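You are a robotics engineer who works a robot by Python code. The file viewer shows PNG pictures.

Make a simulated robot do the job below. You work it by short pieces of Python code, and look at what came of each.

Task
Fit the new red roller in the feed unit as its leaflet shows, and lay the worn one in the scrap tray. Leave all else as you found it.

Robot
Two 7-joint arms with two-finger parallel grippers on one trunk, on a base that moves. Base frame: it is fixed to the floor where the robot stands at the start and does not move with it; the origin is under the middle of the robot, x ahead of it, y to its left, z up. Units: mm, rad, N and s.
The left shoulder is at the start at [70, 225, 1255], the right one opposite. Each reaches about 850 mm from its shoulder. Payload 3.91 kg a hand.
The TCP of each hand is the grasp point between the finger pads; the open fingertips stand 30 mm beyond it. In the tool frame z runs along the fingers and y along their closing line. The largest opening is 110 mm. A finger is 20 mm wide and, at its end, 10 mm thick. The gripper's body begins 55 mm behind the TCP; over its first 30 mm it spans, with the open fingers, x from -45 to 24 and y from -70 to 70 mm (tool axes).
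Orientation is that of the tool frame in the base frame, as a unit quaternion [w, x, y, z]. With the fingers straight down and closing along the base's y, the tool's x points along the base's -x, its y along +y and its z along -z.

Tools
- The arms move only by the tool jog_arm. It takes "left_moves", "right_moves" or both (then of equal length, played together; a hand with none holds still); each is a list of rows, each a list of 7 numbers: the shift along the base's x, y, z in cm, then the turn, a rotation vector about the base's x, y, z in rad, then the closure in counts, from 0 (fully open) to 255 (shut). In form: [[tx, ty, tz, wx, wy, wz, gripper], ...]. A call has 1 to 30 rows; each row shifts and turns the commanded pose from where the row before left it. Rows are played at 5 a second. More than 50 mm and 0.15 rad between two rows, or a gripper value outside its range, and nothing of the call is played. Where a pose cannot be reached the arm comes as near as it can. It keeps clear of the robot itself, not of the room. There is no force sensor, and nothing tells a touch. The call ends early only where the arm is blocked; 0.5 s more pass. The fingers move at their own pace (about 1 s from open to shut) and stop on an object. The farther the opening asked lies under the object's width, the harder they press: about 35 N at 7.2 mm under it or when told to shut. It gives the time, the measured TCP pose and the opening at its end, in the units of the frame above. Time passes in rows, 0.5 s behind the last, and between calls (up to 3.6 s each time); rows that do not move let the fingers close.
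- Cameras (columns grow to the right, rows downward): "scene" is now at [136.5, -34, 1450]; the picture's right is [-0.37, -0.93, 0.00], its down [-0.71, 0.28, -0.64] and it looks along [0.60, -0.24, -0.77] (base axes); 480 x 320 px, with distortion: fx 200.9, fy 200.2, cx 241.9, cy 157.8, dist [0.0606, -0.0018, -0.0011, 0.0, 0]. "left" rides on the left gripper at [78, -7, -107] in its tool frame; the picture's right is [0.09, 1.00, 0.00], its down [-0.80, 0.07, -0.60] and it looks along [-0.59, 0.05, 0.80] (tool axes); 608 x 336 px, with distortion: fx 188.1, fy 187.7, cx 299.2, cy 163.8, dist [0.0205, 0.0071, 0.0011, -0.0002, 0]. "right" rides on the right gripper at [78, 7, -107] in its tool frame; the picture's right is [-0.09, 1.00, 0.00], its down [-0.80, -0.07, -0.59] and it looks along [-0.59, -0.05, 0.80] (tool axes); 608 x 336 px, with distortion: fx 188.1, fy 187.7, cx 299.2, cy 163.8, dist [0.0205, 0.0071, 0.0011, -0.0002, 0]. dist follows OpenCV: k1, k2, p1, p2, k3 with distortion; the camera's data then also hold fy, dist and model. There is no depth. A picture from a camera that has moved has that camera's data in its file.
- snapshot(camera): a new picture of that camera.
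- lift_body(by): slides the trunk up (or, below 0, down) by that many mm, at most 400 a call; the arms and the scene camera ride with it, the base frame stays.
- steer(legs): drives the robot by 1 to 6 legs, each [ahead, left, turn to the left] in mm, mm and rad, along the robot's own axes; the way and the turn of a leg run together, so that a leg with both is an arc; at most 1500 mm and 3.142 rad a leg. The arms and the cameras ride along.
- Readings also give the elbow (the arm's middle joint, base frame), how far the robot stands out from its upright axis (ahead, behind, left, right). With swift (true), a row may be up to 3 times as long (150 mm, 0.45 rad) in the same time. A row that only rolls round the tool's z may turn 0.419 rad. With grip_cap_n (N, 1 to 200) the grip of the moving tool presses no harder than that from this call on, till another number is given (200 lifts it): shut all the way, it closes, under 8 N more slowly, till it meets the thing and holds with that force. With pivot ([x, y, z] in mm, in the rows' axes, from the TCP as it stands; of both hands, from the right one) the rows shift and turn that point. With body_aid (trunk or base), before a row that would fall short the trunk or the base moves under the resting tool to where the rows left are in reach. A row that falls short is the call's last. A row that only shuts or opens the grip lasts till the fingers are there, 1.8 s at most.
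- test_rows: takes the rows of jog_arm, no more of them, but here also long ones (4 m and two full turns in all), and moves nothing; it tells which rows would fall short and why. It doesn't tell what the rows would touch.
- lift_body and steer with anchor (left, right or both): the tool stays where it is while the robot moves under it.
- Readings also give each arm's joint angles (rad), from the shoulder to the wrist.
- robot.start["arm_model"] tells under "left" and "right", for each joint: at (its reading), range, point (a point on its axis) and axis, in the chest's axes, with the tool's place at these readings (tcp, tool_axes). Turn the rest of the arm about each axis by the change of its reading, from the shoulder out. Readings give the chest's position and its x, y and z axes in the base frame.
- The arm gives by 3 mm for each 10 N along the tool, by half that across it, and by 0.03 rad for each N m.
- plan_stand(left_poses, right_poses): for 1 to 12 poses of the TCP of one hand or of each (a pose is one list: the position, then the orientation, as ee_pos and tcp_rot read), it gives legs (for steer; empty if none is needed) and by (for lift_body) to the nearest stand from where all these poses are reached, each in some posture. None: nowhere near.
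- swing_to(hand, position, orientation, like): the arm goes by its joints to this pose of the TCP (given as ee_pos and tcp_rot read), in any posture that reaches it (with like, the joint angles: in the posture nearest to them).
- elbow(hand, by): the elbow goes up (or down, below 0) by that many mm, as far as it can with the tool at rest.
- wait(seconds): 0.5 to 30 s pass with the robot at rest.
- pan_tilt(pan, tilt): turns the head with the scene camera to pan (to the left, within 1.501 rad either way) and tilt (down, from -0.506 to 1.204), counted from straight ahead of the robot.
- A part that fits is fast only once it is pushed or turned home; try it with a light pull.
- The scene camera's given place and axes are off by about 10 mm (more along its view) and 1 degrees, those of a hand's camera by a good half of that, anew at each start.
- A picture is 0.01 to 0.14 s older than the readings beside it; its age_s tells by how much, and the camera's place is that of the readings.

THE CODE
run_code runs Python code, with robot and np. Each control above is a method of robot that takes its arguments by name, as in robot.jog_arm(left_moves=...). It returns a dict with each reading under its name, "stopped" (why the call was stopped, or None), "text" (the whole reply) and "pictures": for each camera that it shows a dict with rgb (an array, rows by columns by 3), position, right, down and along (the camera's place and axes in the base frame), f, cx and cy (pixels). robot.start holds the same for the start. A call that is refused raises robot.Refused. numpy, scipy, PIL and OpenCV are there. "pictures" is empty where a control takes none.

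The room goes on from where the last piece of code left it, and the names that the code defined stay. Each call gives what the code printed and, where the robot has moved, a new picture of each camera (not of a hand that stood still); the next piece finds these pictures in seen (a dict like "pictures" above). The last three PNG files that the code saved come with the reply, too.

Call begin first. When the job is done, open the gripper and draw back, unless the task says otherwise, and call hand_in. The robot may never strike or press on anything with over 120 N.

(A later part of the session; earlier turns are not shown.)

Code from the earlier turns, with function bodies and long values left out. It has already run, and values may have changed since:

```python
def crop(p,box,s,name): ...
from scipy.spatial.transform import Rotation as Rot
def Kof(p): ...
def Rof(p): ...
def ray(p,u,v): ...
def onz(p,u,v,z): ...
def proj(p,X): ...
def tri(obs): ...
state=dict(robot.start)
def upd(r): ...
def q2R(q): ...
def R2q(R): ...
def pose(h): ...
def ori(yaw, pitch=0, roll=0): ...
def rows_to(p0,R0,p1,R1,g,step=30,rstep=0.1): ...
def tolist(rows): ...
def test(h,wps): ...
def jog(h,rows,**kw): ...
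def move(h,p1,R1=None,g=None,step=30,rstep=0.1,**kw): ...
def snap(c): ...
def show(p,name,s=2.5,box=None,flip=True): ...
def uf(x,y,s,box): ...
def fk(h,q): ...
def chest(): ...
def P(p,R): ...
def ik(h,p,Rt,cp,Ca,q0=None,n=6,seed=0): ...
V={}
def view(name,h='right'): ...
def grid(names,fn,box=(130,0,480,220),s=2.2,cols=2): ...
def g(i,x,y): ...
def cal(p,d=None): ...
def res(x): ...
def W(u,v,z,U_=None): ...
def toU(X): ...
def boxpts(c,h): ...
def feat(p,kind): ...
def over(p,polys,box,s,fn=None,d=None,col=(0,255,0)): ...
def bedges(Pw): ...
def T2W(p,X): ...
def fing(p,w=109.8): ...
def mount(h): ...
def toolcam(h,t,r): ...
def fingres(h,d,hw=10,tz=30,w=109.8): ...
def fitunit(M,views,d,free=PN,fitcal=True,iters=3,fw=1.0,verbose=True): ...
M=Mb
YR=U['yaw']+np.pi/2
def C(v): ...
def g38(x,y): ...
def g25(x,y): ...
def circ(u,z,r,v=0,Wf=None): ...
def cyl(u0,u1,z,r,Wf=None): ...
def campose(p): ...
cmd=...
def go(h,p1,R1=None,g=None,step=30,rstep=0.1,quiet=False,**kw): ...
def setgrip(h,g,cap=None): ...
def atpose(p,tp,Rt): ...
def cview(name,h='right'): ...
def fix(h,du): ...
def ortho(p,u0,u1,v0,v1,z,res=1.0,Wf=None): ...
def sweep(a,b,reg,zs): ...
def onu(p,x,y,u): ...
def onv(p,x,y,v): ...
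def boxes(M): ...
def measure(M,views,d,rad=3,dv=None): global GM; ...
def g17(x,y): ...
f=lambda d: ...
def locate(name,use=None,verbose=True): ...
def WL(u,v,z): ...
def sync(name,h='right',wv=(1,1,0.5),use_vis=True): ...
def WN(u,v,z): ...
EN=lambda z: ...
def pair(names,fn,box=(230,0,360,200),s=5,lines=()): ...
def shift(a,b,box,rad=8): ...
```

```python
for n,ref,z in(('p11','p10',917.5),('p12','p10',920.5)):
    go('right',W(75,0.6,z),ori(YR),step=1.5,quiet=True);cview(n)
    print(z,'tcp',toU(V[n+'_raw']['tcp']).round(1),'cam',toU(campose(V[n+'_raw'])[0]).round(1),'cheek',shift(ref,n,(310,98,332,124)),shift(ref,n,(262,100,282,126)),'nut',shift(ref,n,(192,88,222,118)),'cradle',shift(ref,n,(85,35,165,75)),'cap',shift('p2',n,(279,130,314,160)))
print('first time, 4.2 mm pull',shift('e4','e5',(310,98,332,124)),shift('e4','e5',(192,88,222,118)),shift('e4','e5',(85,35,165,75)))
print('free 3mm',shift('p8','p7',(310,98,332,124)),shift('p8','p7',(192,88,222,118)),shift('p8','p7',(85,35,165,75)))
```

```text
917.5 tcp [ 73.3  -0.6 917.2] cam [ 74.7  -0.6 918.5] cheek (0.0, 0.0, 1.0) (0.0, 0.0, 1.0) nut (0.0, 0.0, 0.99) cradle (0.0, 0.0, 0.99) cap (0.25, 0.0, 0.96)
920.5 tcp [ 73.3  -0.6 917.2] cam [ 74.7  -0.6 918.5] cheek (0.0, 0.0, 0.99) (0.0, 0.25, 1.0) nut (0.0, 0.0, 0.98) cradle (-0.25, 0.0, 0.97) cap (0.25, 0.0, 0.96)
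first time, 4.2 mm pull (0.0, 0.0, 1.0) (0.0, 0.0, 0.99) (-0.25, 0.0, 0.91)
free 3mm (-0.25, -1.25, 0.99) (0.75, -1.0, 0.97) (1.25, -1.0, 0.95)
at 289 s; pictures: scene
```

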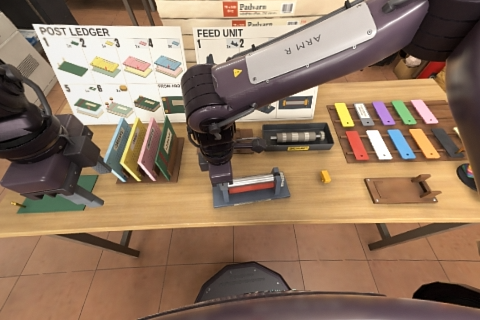

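```python
go('right',W(75,0.6,914),ori(YR),step=2,quiet=True)
go('right',W(75,0.6,917.5),ori(YR),step=2,quiet=True)
setgrip('right',110);cview('p13')
go('right',W(75,0.6,932),ori(YR),step=6);cview('p14')
go('right',W(75,0.6,975),ori(YR),step=20)
go('right',W(-235,0,975),ori(YR))
go('right',W(-235,0,875),ori(YR),step=25);cview('q0')
go('right',W(-235,0,857),ori(YR),step=6);cview('q1');print(shift('d3','q1',(272,116,320,157)))
pair(['e1','p14'],'a.png',box=(255,85,335,165),s=8)
pair(['d2','q1'],'b.png',box=(240,90,350,180),s=7,lines=[[(296,90),(296,180)],[(240,151,),(350,151)]])
```

```text
right width 62.8 U [ 73.7  -0.8 917.1] cmd [ 75.    0.6 917.5]
right U [ 73.7  -0.6 932.3] err [-1.3 -1.2  0.3] rot [-0.004  0.007  0.   ] w 62.8
right U [ 75.3   0.4 975. ] err [ 0.3 -0.2  0. ] rot [-0.004  0.007  0.002] w 62.8
right U [-235.5   -0.7  974.9] err [-0.5 -0.7 -0.1] rot [-0.004  0.007  0.002] w 62.8
right U [-236.5   -1.5  876.9] err [-1.5 -1.5  1.9] rot [-0.004  0.007  0.002] w 62.8
right U [-235.1   -0.3  857.2] err [-0.1 -0.3  0.2] rot [-0.004  0.007  0.002] w 62.8
(-1.5, -1.0, 0.71)
at 299 s; pictures: scene, right, a.png, b.png
```

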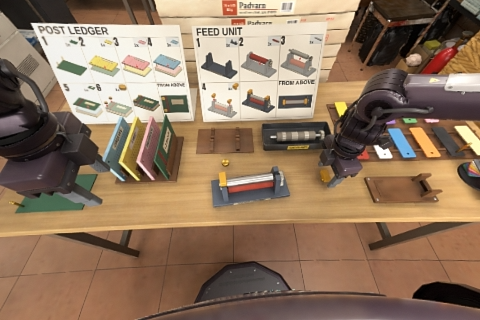

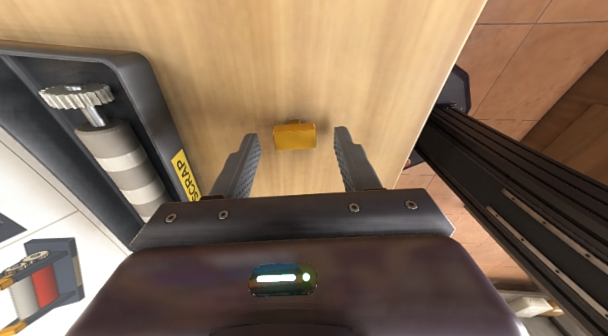

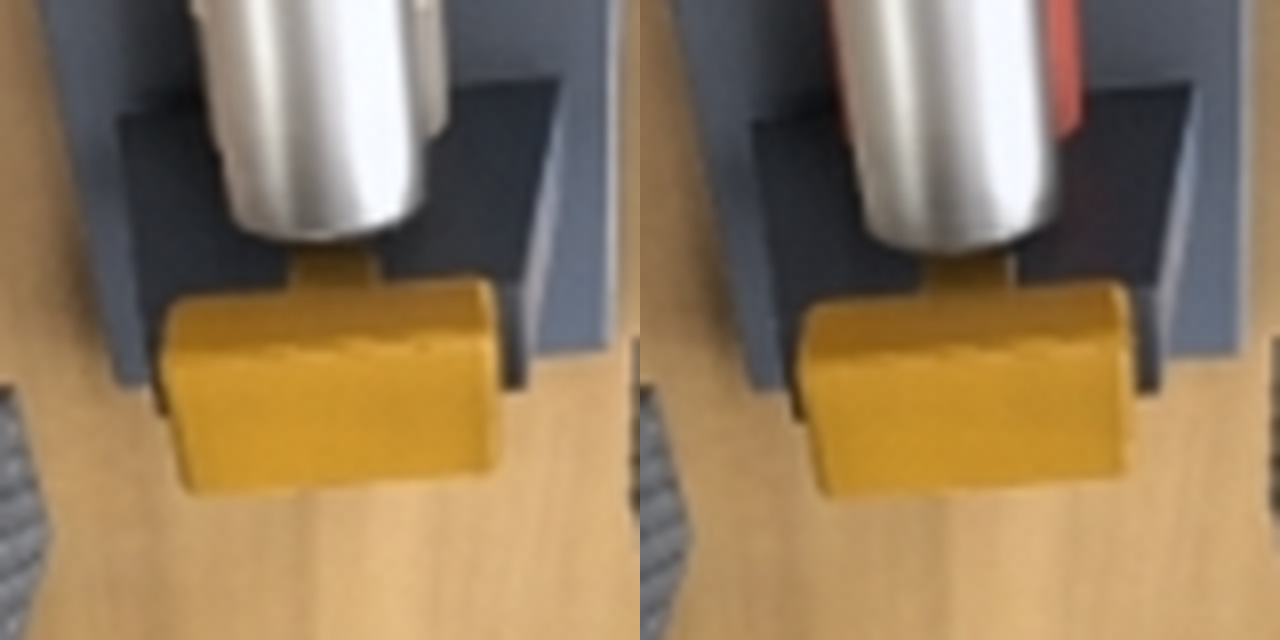

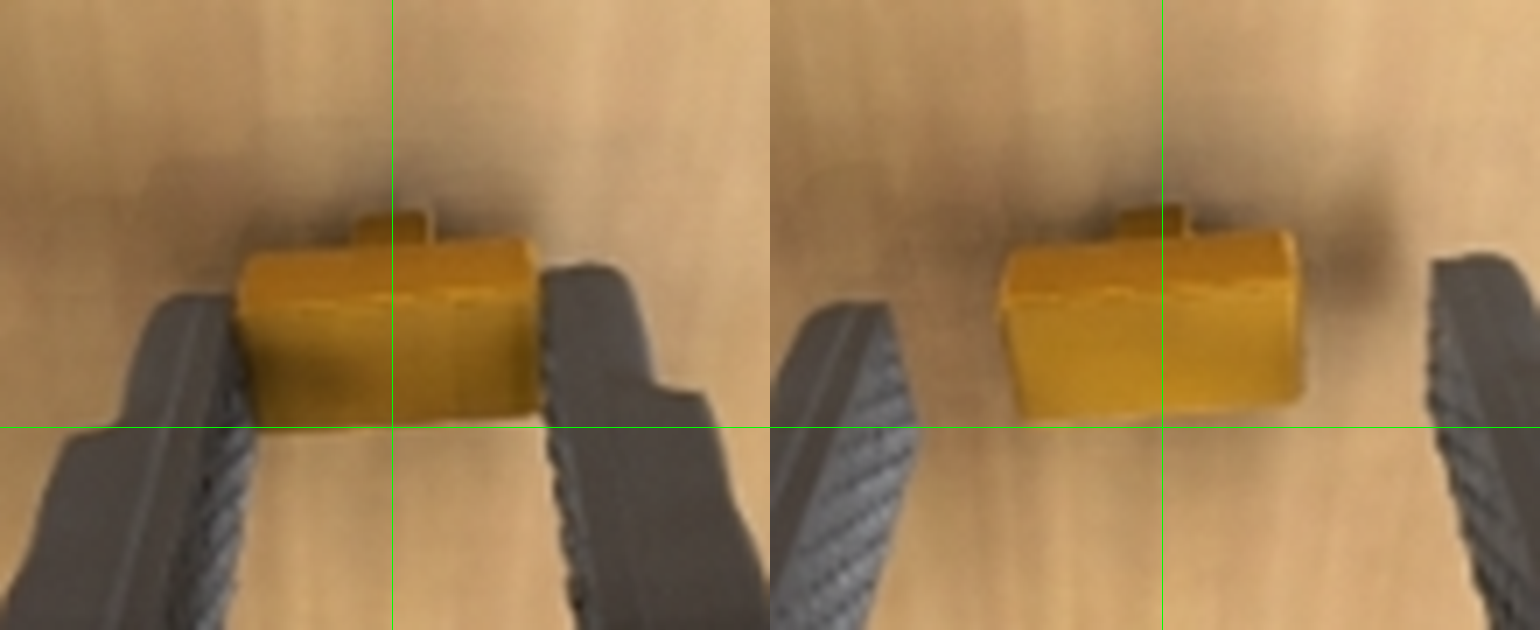

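```python
cmd['right'][1]=Rot.from_rotvec([-0.002,0.005,0.001])*cmd['right'][1]
go('right',W(-235,1.0,849.3),ori(YR),step=3,g=150)
setgrip('right',150);cview('q2');print(shift('o3','q2',(272,119,320,159)))
pair(['o3','q2'],'b.png',box=(255,100,335,170),s=8,lines=[[(296,90),(296,180)],[(240,156.5),(350,156.5)]])
```

```text
right U [-234.5   -0.7  849.5] err [ 0.5 -1.7  0.2] rot [ 0.007 -0.005  0.003] w 44.6
right width 44.6 U [-234.4   -0.6  849.5] cmd [-235.     1.   849.3]
(-1.5, -1.25, 0.85)
at 301 s; pictures: scene, right, b.png
```

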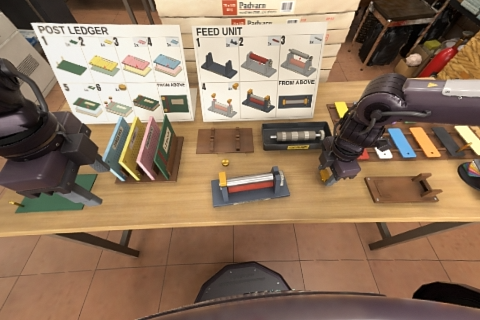

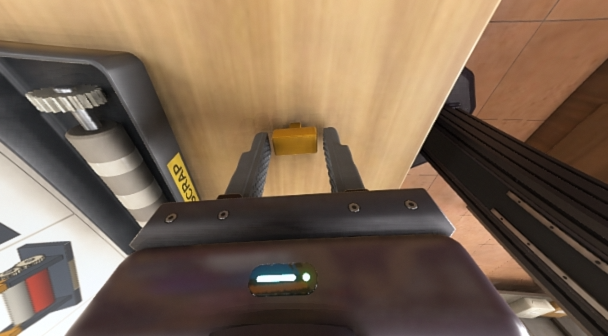

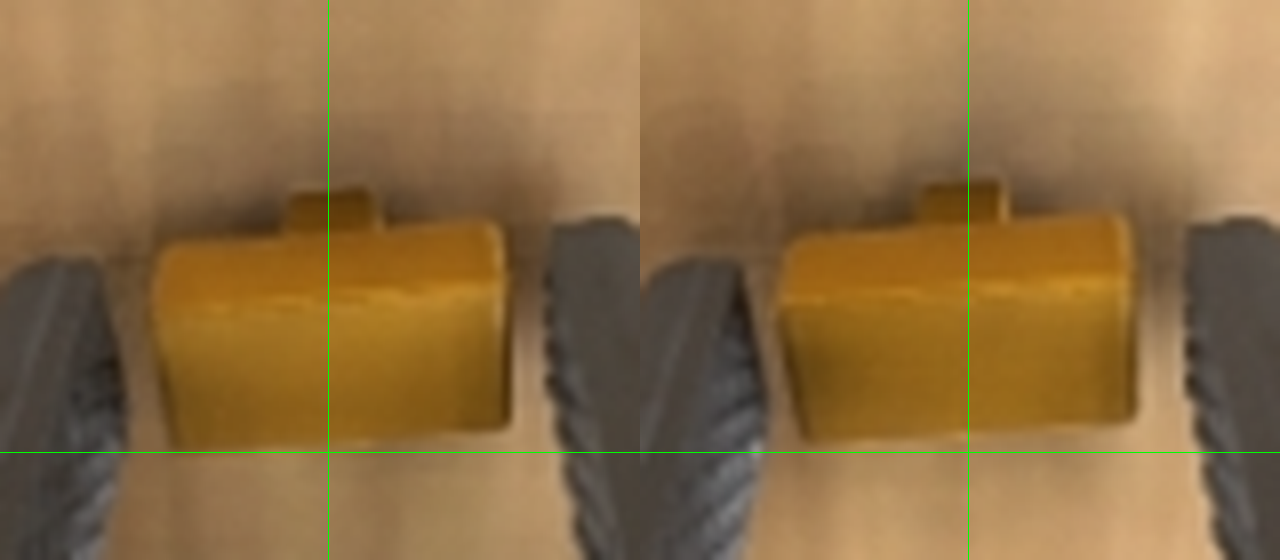

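```python
go('right',W(-235.9,1.8,849.3),ori(YR),step=2);cview('q3');print(shift('o3','q3',(272,119,320,159)))
setgrip('right',255,cap=7)
setgrip('right',255,cap=200)
go('right',W(-235.9,1.8,870),ori(YR),step=5);cview('q4');print(shift('o5','q4',(279,119,314,159)))
go('right',W(-235,0,975),ori(YR),step=20)
go('right',W(-75,0.6,975),ori(YR),step=25);cview('q5');ACTIVE=['plate'];du=locate('q5');locate('c6')
fix('right',du*[1,1,.5])
go('right',W(-75,0.6,945),ori(YR),step=8);cview('q6');du=locate('q6')
pair(['c6','q5','q6'],'b.png',box=(255,50,335,165),s=6.5)
```

```text
right U [-235.5    1.   849.2] err [ 0.4 -0.8 -0.1] rot [ 0.004 -0.005  0.002] w 44.6
(-0.5, -0.25, 0.83)
right width 35.2 U [-235.6    1.1  849.5] cmd [-235.9    1.8  849.3]
right width 34.7 U [-236.5    0.2  849.7] cmd [-235.9    1.8  849.3]
right U [-236.9    0.8  869.6] err [-1.  -1.  -0.4] rot [ 0.007 -0.005  0.002] w 34.7
(0.25, -0.5, 0.81)
right U [-234.7   -3.1  976.4] err [ 0.3 -3.1  1.4] rot [ 0.007 -0.002  0.   ] w 34.7
right U [-76.3  -1.3 974. ] err [-1.3 -1.9 -1. ] rot [ 0.005 -0.003  0.   ] w 34.7
q5 vision says TCP at U [-74.75  -0.34 974.97] delta [ 0.25 -0.94 -0.03] rot [ 0.4  0.  -0.3] 39 rms 0.18
c6 vision says TCP at U [-74.86  -0.22 975.27] delta [-0.36 -0.52  0.27] rot [ 0.2 -0.  -1. ] 38 rms 0.15
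right U [-76.4  -0.1 944.4] err [-1.4 -0.7 -0.6] rot [ 0.005 -0.003  0.   ] w 34.7
q6 vision says TCP at U [-76.23   0.55 944.67] delta [-1.23 -0.05 -0.33] rot [-0.1  0.   0.1] 35 rms 0.11
at 310 s; pictures: scene, right, b.png
```

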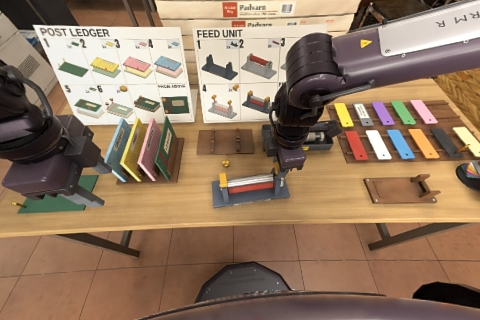

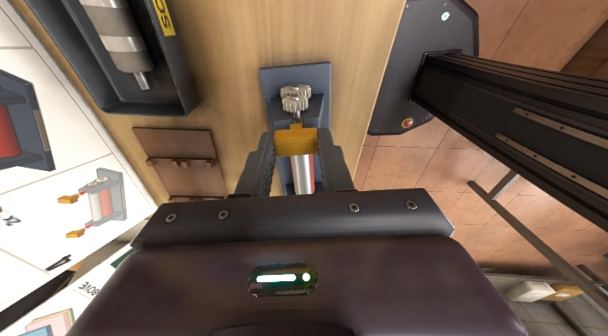

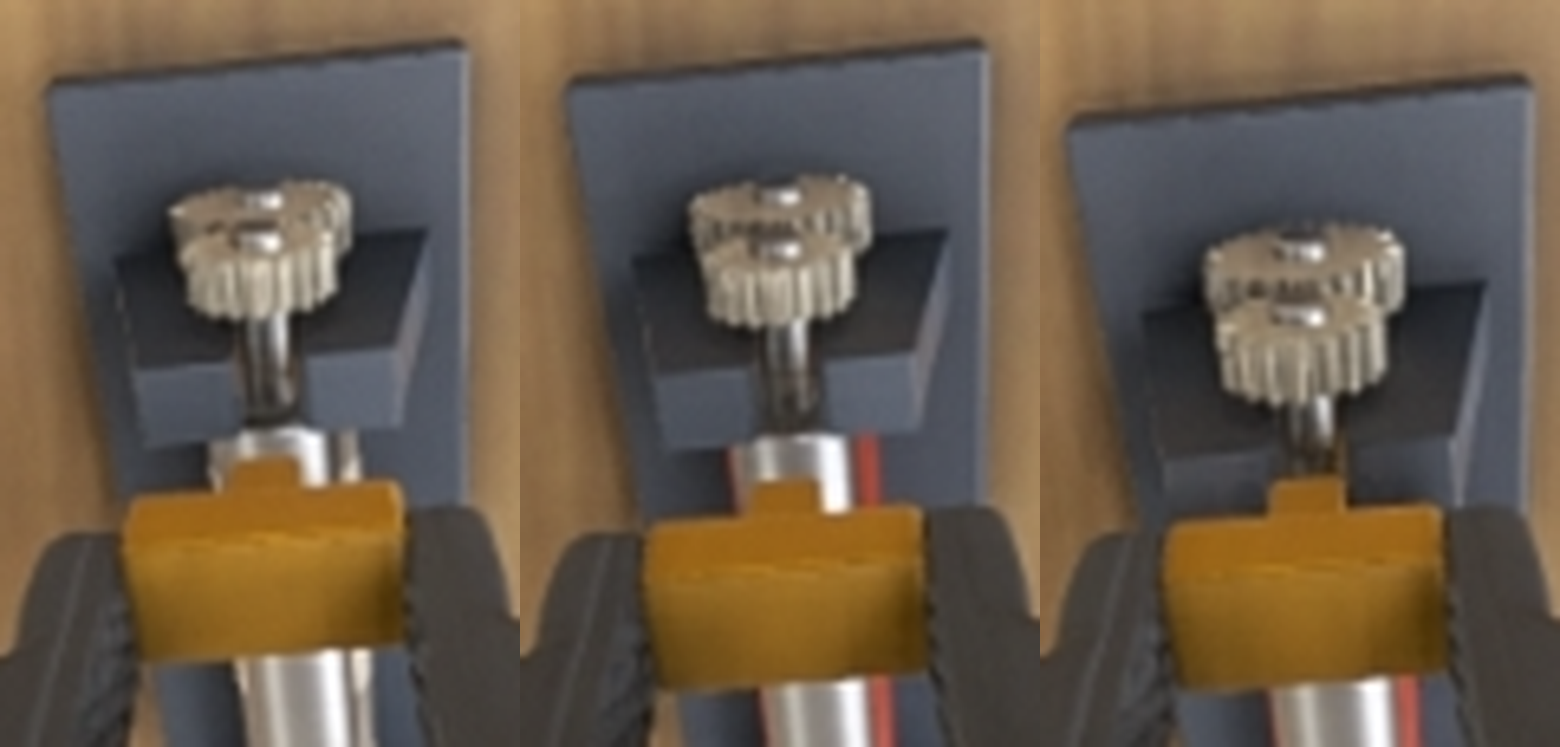

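```python
fix('right',np.array([-1.2,0,-0.3]))
for n,z in(('q7',938),('q8',933),('q9',928),('q10',923.3)):
    go('right',W(-74.5,0.3,z),ori(YR),step=1.5);cview(n);du=locate(n)
    print('cap',shift('q6',n,(279,130,314,160)))
print('cheek vs c5',shift('c5','q10',(314,92,332,124)),shift('c5','q10',(260,96,277,126)))
pair(['q7','q8','q10','c5'],'b.png',box=(255,85,335,165),s=4.8)
```

```text
right U [-74.5  -1.8 939.2] err [ 0.  -2.1  1.2] rot [ 0.005 -0.003  0.   ] w 34.7
q7 vision says TCP at U [-73.34  -0.37 938.2 ] delta [ 1.16 -0.67  0.2 ] rot [ 0.2  0.  -0.1] 33 rms 0.12
cap (-0.75, 0.0, 0.98)
right U [-73.9  -0.6 933.5] err [ 0.6 -0.9  0.5] rot [ 0.005 -0.003  0.   ] w 34.7
q8 vision says TCP at U [-73.52  -0.71 933.31] delta [ 0.98 -1.01  0.31] rot [ 0.2  0.1 -0.5] 33 rms 0.12
cap (-1.25, 0.25, 0.98)
right U [-74.1  -0.4 929.4] err [ 0.4 -0.7  1.4] rot [ 0.005 -0.003  0.   ] w 34.7
q9 vision says TCP at U [-73.67   0.46 928.72] delta [0.83 0.16 0.72] rot [ 0.2 -0.1 -0.7] 33 rms 0.15
cap (-0.5, 0.0, 0.96)
right U [-74.7   0.3 924.4] err [-0.2 -0.   1.1] rot [ 0.005 -0.003  0.   ] w 34.7
q10 vision says TCP at U [-73.51   0.47 923.75] delta [0.99 0.17 0.45] rot [ 0.2 -0.1 -0.6] 32 rms 0.13
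cap (-0.5, 0.0, 0.94)
cheek vs c5 (-0.5, -0.5, 0.95) (-0.25, -0.5, 0.93)
at 315 s; pictures: scene, right, b.png
```

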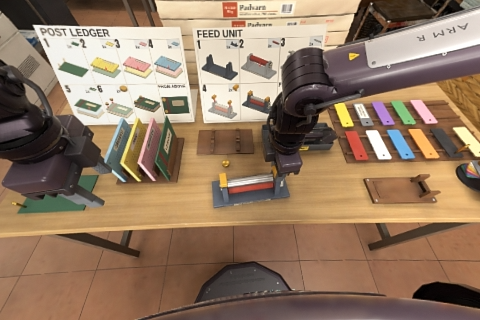

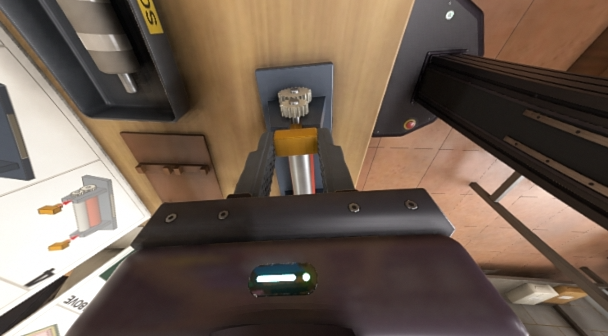

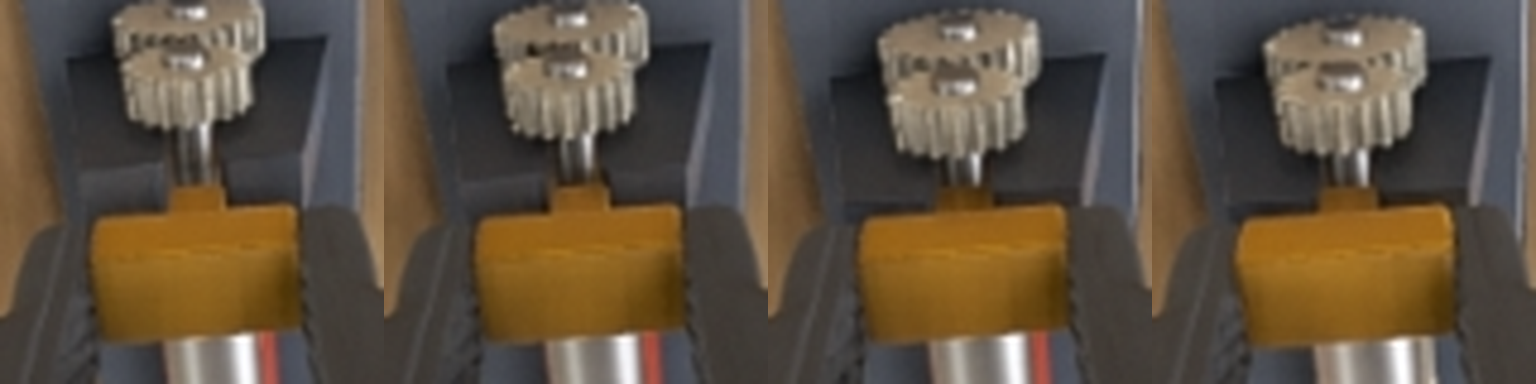

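```python
fix('right',np.array([0.6,0,0.4]))
for n,ref,z in(('q11','c4',920),('q12','q11',917),('q13','q12',914),('q14','q13',911.5),('q15','q14',917.7),('q16','q14',920.7)):
    go('right',W(-74.5,0.3,z),ori(YR),step=1.5,quiet=True);cview(n)
    print(z,'tcp',toU(V[n+'_raw']['tcp']).round(1),'cam',toU(campose(V[n+'_raw'])[0]).round(1),'cheek',shift(ref,n,(314,92,332,124)),'tray',shift(ref,n,(150,85,200,128)),'cradle',shift(ref,n,(115,128,210,190)),'cap',shift('q10',n,(279,130,314,160)))
pair(['c4','q12','q14','q16'],'b.png',box=(255,85,335,165),s=4.8)
```

```text
920 tcp [-75.2  -0.3 920.7] cam [-73.8   1.  920.4] cheek (-0.75, -1.75, 0.96) tray (2.5, -2.75, 0.93) cradle (2.5, -3.0, 0.57) cap (0.0, 0.0, 0.99)
917 tcp [-76.3   0.3 919.7] cam [-75.6  -0.2 919.6] cheek (0.25, 2.0, 0.96) tray (0.5, 2.0, 0.94) cradle (0.5, 1.75, 0.97) cap (0.25, 0.0, 0.98)
914 tcp [-76.2   0.3 919.7] cam [-75.5  -0.2 919.6] cheek (0.0, 0.0, 0.99) tray (0.0, 0.0, 0.98) cradle (0.0, 0.0, 0.99) cap (0.0, 0.0, 0.99)
right U [-76.3   0.3 919.7] err [-1.8 -0.   8.2] rot [ 0.005 -0.006  0.003] w 34.7
t: 317.4
left_ee_pos: [580.2, 58.5, 1061.5]
left_tcp_rot: [-0.002, 0.768, 0.641, 0.0]
left_grip_width: 55.8
left_joint angles: [2.649, 1.04, -2.258, 2.391, -1.421, 0.543, 1.257]
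left_elbow: [464.8, 324.6, 1343.0]
right_ee_pos: [563.9, -312.8, 919.7]
right_tcp_rot: [0.004, -0.641, 0.768, 0.0]
right_grip_width: 34.7
right_joint angles: [1.972, 0.59, -2.101, 2.073, -1.147, 0.148, 1.384]
right_elbow: [423.0, -540.3, 1295.0]
right joints allow a turn about the tool's z of: [1.571, -4.538]
trunk travel left (down, up): [-699.0, 241.0]
robot x, y, heading: [200.9, -101.2, -0.224]
stands out: [457.0, 265.0, 549.0, 453.0]
chest position: [203.1, -102.3, 1202.6]
chest axes: [[0.9746, -0.2242, -0.0017], [0.2242, 0.9746, -0.0002], [0.0016, -0.0002, 1.0]]
head pan, tilt: [-0.101, 1.0]
Traceback (most recent call last):
  File "code72", line 4, in <module>
    go('right',W(-74.5,0.3,z),ori(YR),step=1.5,quiet=True);cview(n)
    ~~^^^^^^^^^^^^^^^^^^^^^^^^^^^^^^^^^^^^^^^^^^^^^^^^^^^^
  File "code22", line 15, in go
    print(r['text']); cmd[h]=[pm,Rm]; raise RuntimeError('move not as planned')
                                      ^^^^^^^^^^^^^^^^^^^^^^^^^^^^^^^^^^^^^^^^^
RuntimeError: move not as planned
at 317 s; pictures: scene, right
```

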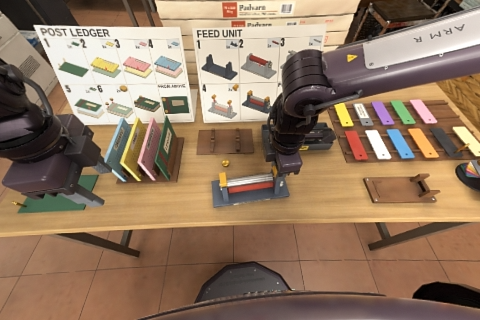

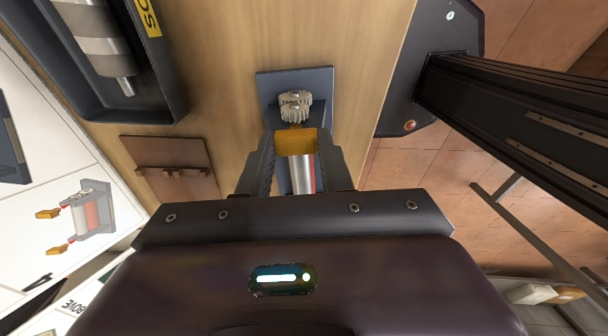

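```python
cmd['right']=[W(-74.5,0.3,911.5),ori(YR)]
cview('q14');locate('q14')
for n,ref,z in(('q15','q14',918.7),('q16','q14',921.7)):
    go('right',W(-74.5,0.3,z),ori(YR),step=1.5,quiet=True);cview(n);locate(n)
    print(z,'tcp',toU(V[n+'_raw']['tcp']).round(1),'cam',toU(campose(V[n+'_raw'])[0]).round(1),'cheek',shift(ref,n,(314,92,332,124)),'tray',shift(ref,n,(150,85,200,128)),'cradle',shift(ref,n,(115,128,210,190)),'cap',shift('q10',n,(279,130,314,160)))
pair(['c4','q12','q14','q16'],'b.png',box=(255,85,335,165),s=4.8)
```

```text
q14 vision says TCP at U [-74.48  -0.01 912.69] delta [ 0.02 -0.31  1.19] rot [ 0.1 -0.  -1. ] 30 rms 0.36
q15 vision says TCP at U [-75.71   0.73 919.05] delta [-1.21  0.43  0.35] rot [-0.1 -0.1 -0.7] 32 rms 0.10
918.7 tcp [-76.2   0.3 919.7] cam [-75.5  -0.1 919.5] cheek (0.0, 0.0, 0.99) tray (0.0, 0.0, 0.99) cradle (0.0, 0.0, 0.99) cap (0.0, 0.0, 0.99)
q16 vision says TCP at U [-76.     0.66 920.75] delta [-1.5   0.36 -0.95] rot [-0.2  0.  -0.3] 32 rms 0.14
921.7 tcp [-76.2   0.3 919.7] cam [-75.5  -0.2 919.5] cheek (0.0, 0.0, 0.99) tray (0.0, 0.0, 0.97) cradle (-0.25, 0.0, 0.99) cap (0.0, 0.0, 0.99)
at 319 s; pictures: scene, b.png
```

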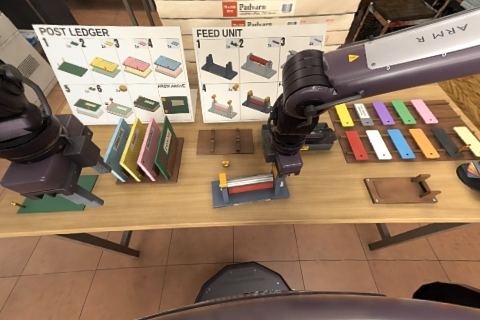

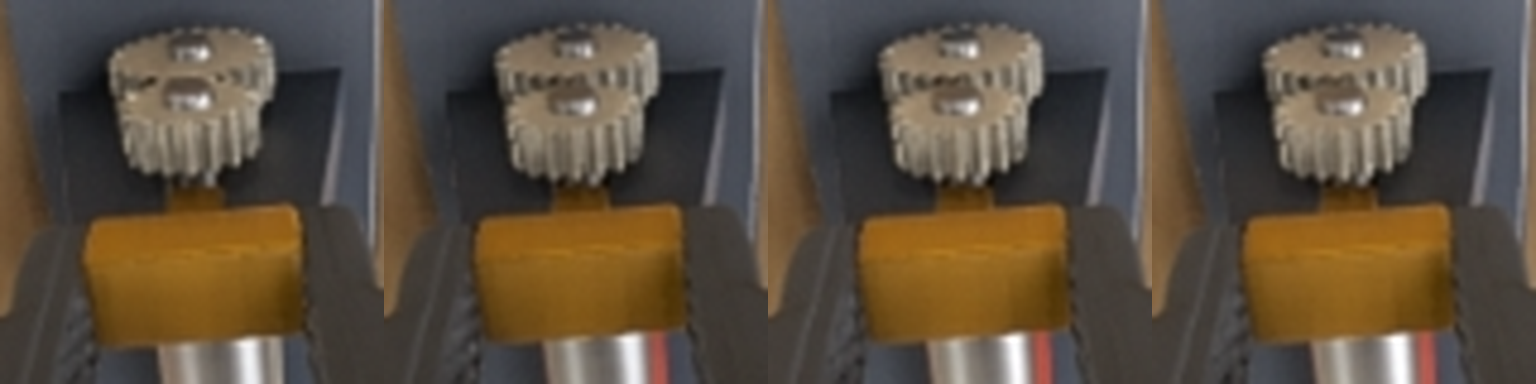

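```python
go('right',W(-74.5,0.3,922.7),ori(YR),step=1,quiet=True);cview('q17')
print('tcp',toU(V['q17_raw']['tcp']).round(1),'cheek',shift('q14','q17',(314,92,332,124)),'tray',shift('q14','q17',(150,85,200,128)))
go('right',W(-74.5,0.3,915.5),ori(YR),step=2,quiet=True)
go('right',W(-75,0.3,919),ori(YR),step=2,quiet=True)
setgrip('right',110);cview('q18')
go('right',W(-75,0.3,930),ori(YR),step=5)
ACTIVE=['plate','cR','cL'];cview('q19');locate('q19')
pair(['c2','q18','c1','q19'],'b.png',box=(255,75,335,165),s=4.8)
```

```text
tcp [-76.2   0.3 919.7] cheek (0.0, 0.0, 0.99) tray (0.0, 0.0, 0.99)
right width 62.8 U [-75.1  -0.9 919.6] cmd [-75.    0.3 919. ]
right U [-76.7   1.2 931.6] err [-1.7  0.9  1.6] rot [ 0.005 -0.003  0.002] w 62.8
q19 vision says TCP at U [-75.36   0.9  930.53] delta [-0.36  0.6   0.53] rot [0.5 0.1 1.2] 80 rms 0.31
at 323 s; pictures: scene, right, b.png
```

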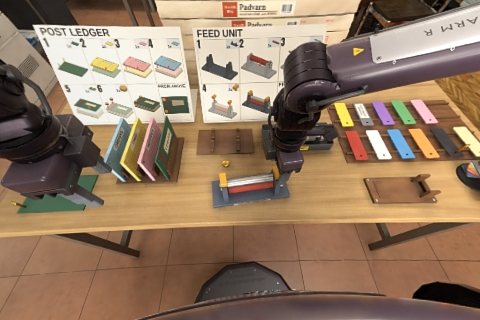

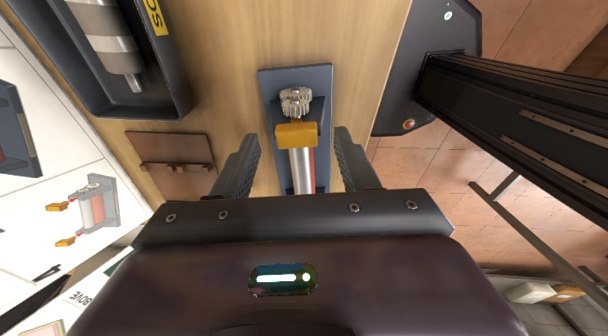

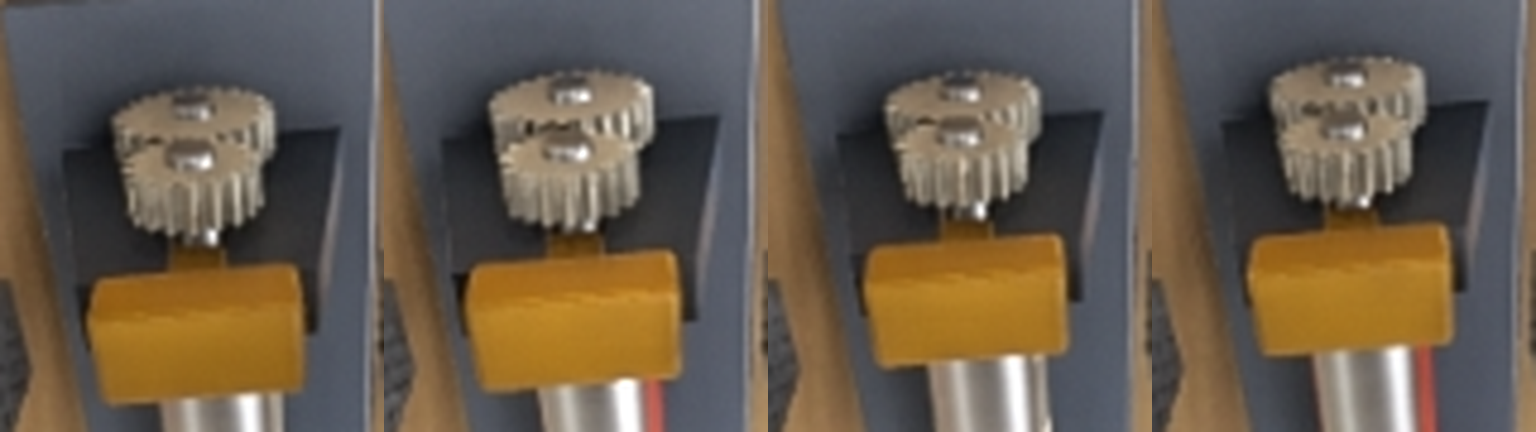

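```python
go('right',W(-75,0,985),ori(YR),step=20,g=0)
go('right',W(-165,0,985),ori(YR))
go('right',W(-160,0,895),ori(YR,0.3),step=20);view('z1')
go('right',W(-160,0,985),ori(YR),step=20)
go('right',W(0,-50,985),ori(0.3,0.0))
go('right',W(0,-50,965),ori(0.3,0.45));view('z2')
go('right',W(-60,-20,1050),ori(0.3,0.2));view('z3')
E=sum([bedges(b) for b in boxes(M).values()],[])
show(V['z2'],'a.png',5.5,(170,0,440,190))
pair(['r11','z1'],'b.png',box=(255,105,350,200),s=8)
show(V['z3'],'c.png',3,(60,0,560,220))
```

```text
right U [-76.4  -1.2 987.6] err [-1.4 -1.2  2.6] rot [ 0.004 -0.002  0.002] w 110.0
right U [-166.    -2.1  987. ] err [-1.  -2.1  2. ] rot [0.004 0.001 0.002] w 110.0
right U [-160.1   -1.8  895.4] err [-0.1 -1.8  0.4] rot [ 0.    -0.005 -0.004] w 110.0
right U [-159.    -2.3  985.2] err [ 1.  -2.3  0.2] rot [ 0.001 -0.007 -0.004] w 110.0
right U [  0.1 -51.4 985.6] err [ 0.1 -1.4  0.6] rot [-0.004 -0.003 -0.003] w 110.0
right U [ -0.5 -49.3 966.3] err [-0.5  0.7  1.3] rot [-0.003 -0.005 -0.006] w 110.0
right U [ -60.8  -20.9 1050.1] err [-0.8 -0.9  0.1] rot [-0.001 -0.003  0.   ] w 110.0
at 335 s; pictures: scene, right, a.png, b.png, c.png
```

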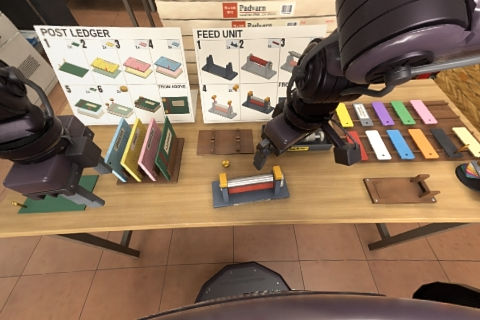

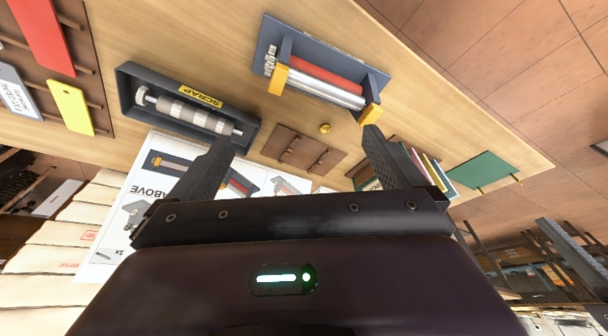

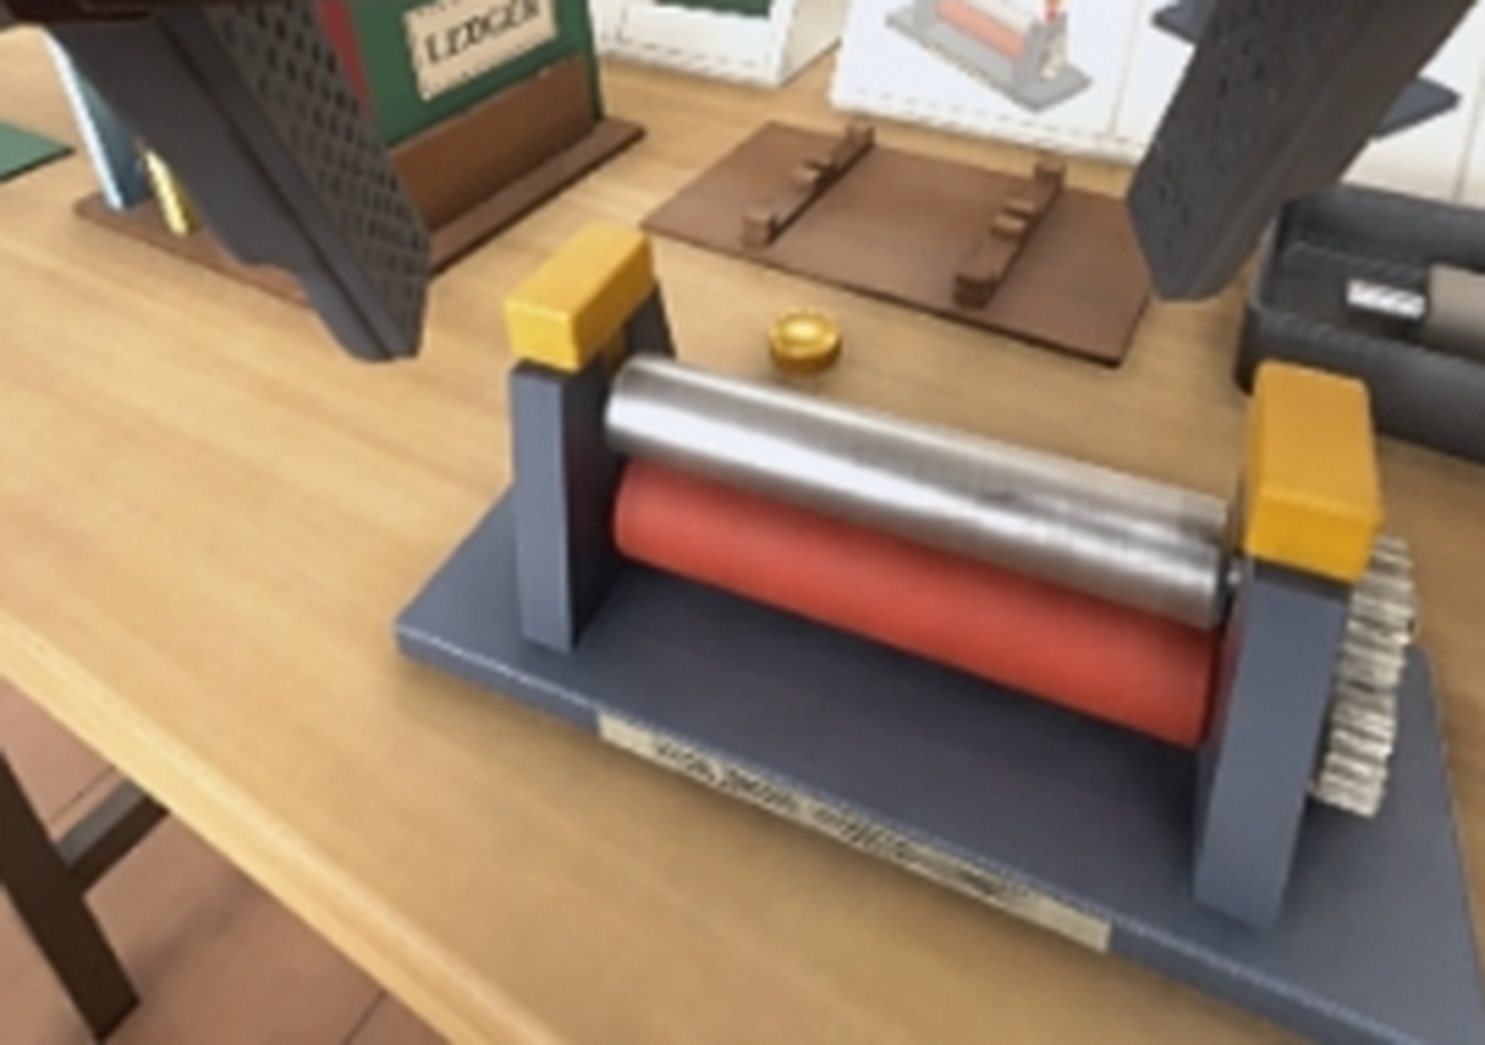

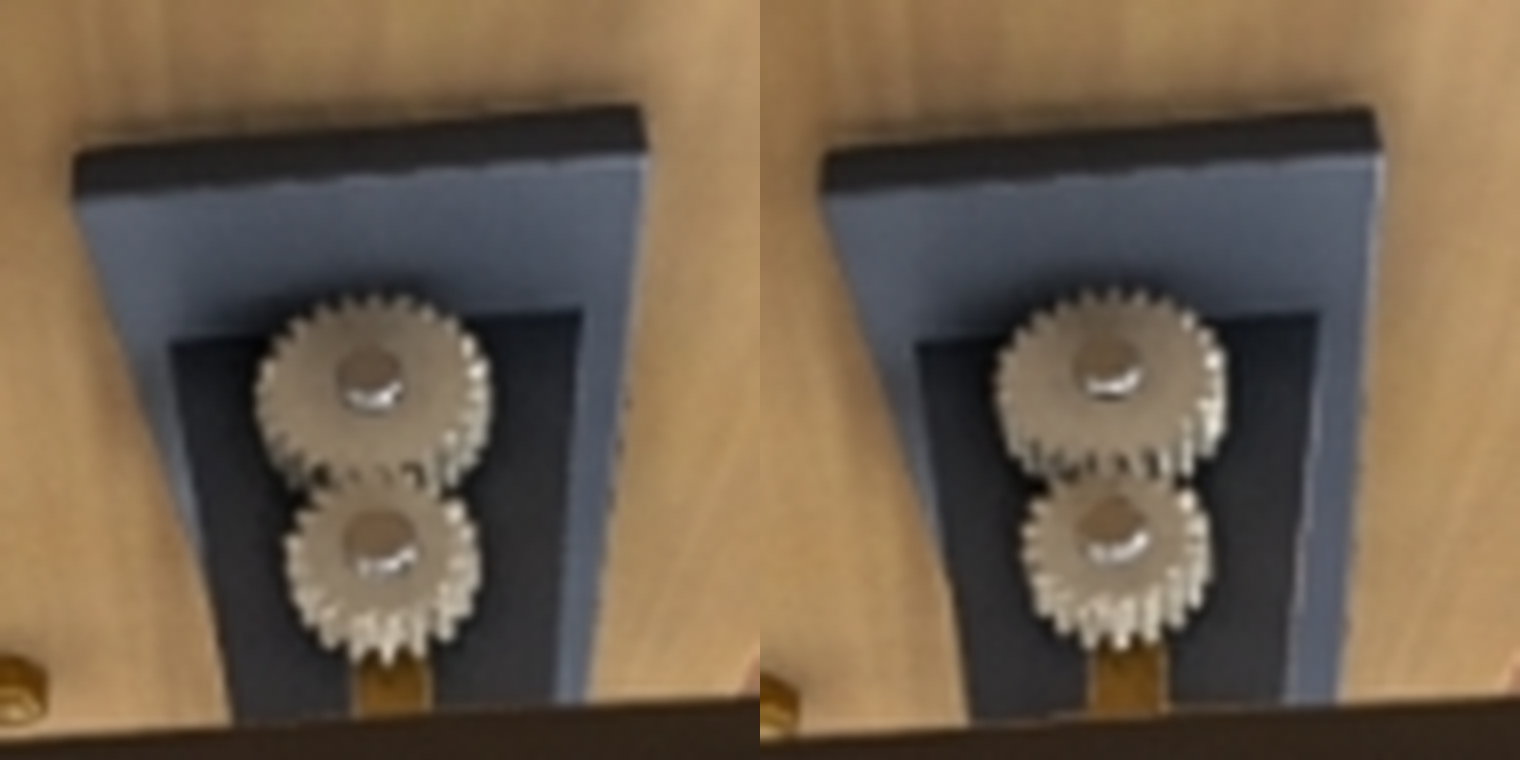

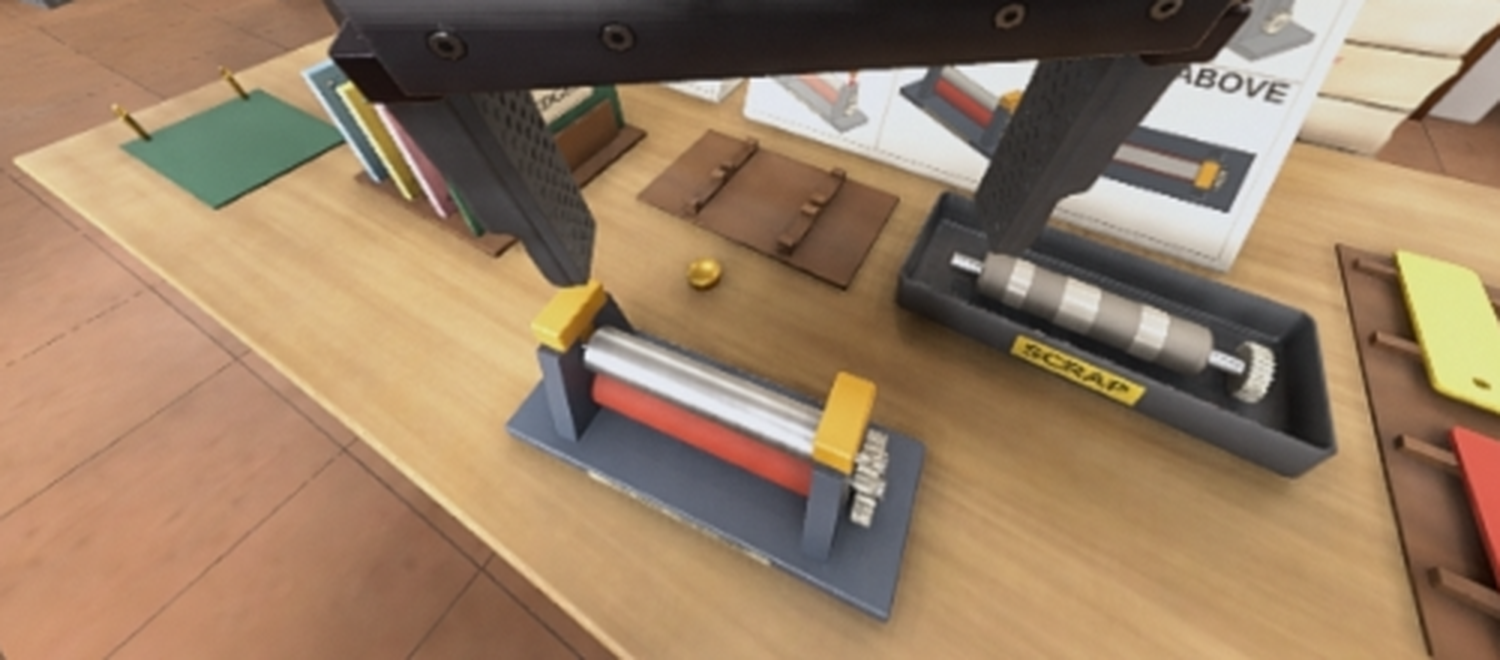

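```python
go('right',W(-250,-40,1070),ori(0.6))
setgrip('left',0)
r=upd(robot.wait(seconds=2))
s=snap('scene');crop(s,(0,20,480,240),3.2,'a.png');print(state['left_grip_width'],state['right_grip_width'])
```

```text
right U [-250.6  -41.5 1071.3] err [-0.6 -1.5  1.3] rot [ 0.004 -0.005 -0.003] w 110.0
left width 110.0 U [ 289.9  -50.2 1061.6] cmd [ 290.  -50. 1060.]
110.0 110.0
at 341 s; pictures: scene, right, left, a.png
```

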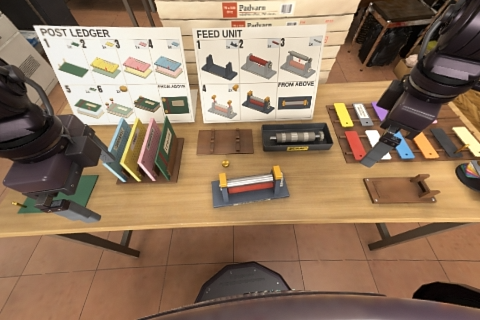

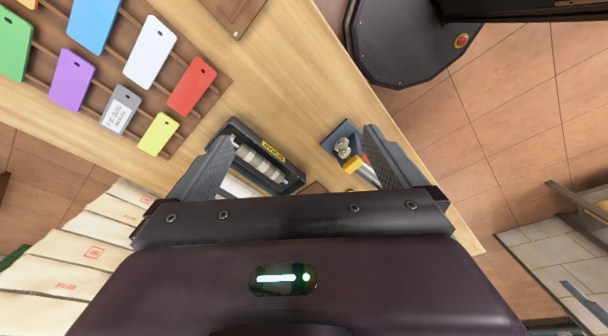

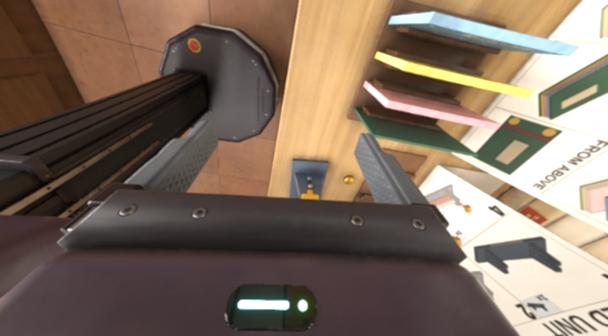

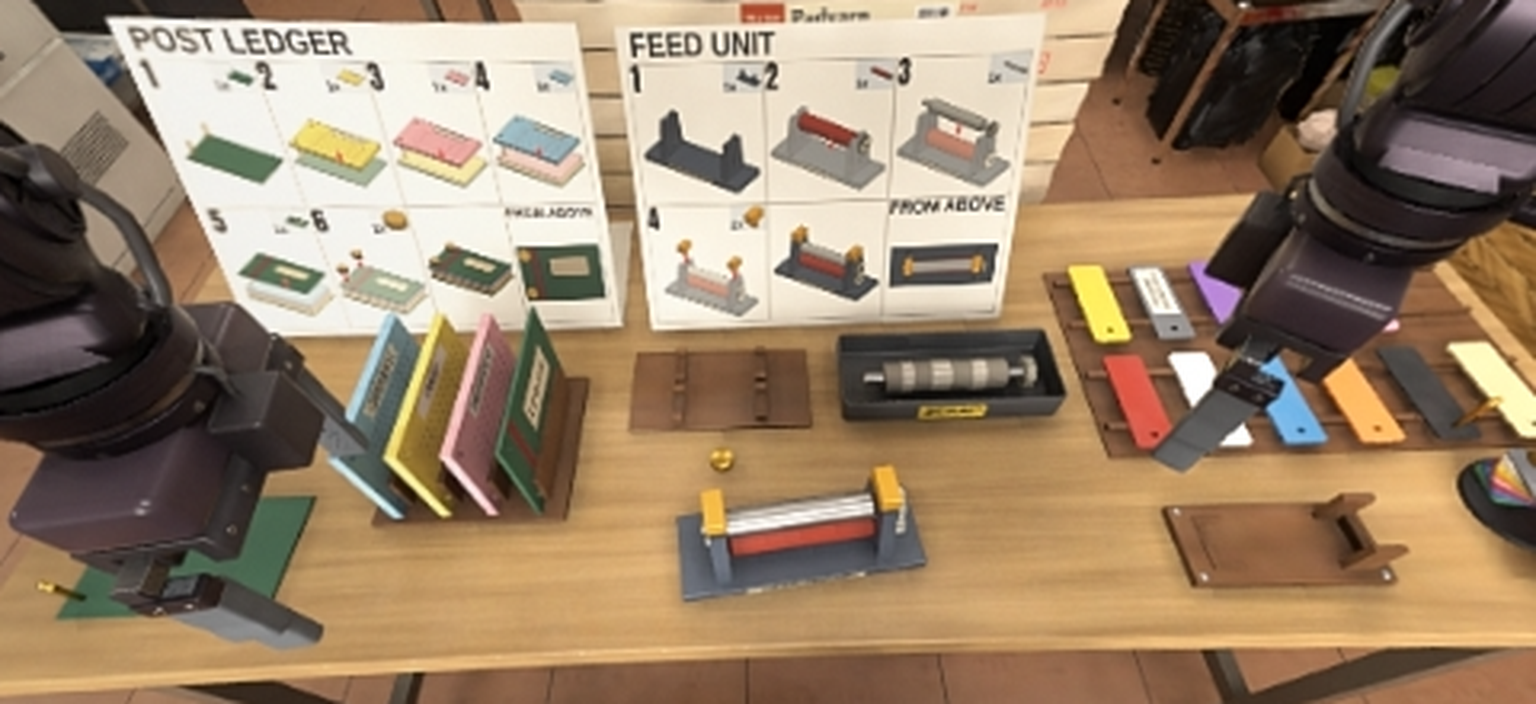

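Request:
hand_in()

```text
Handed in.
```

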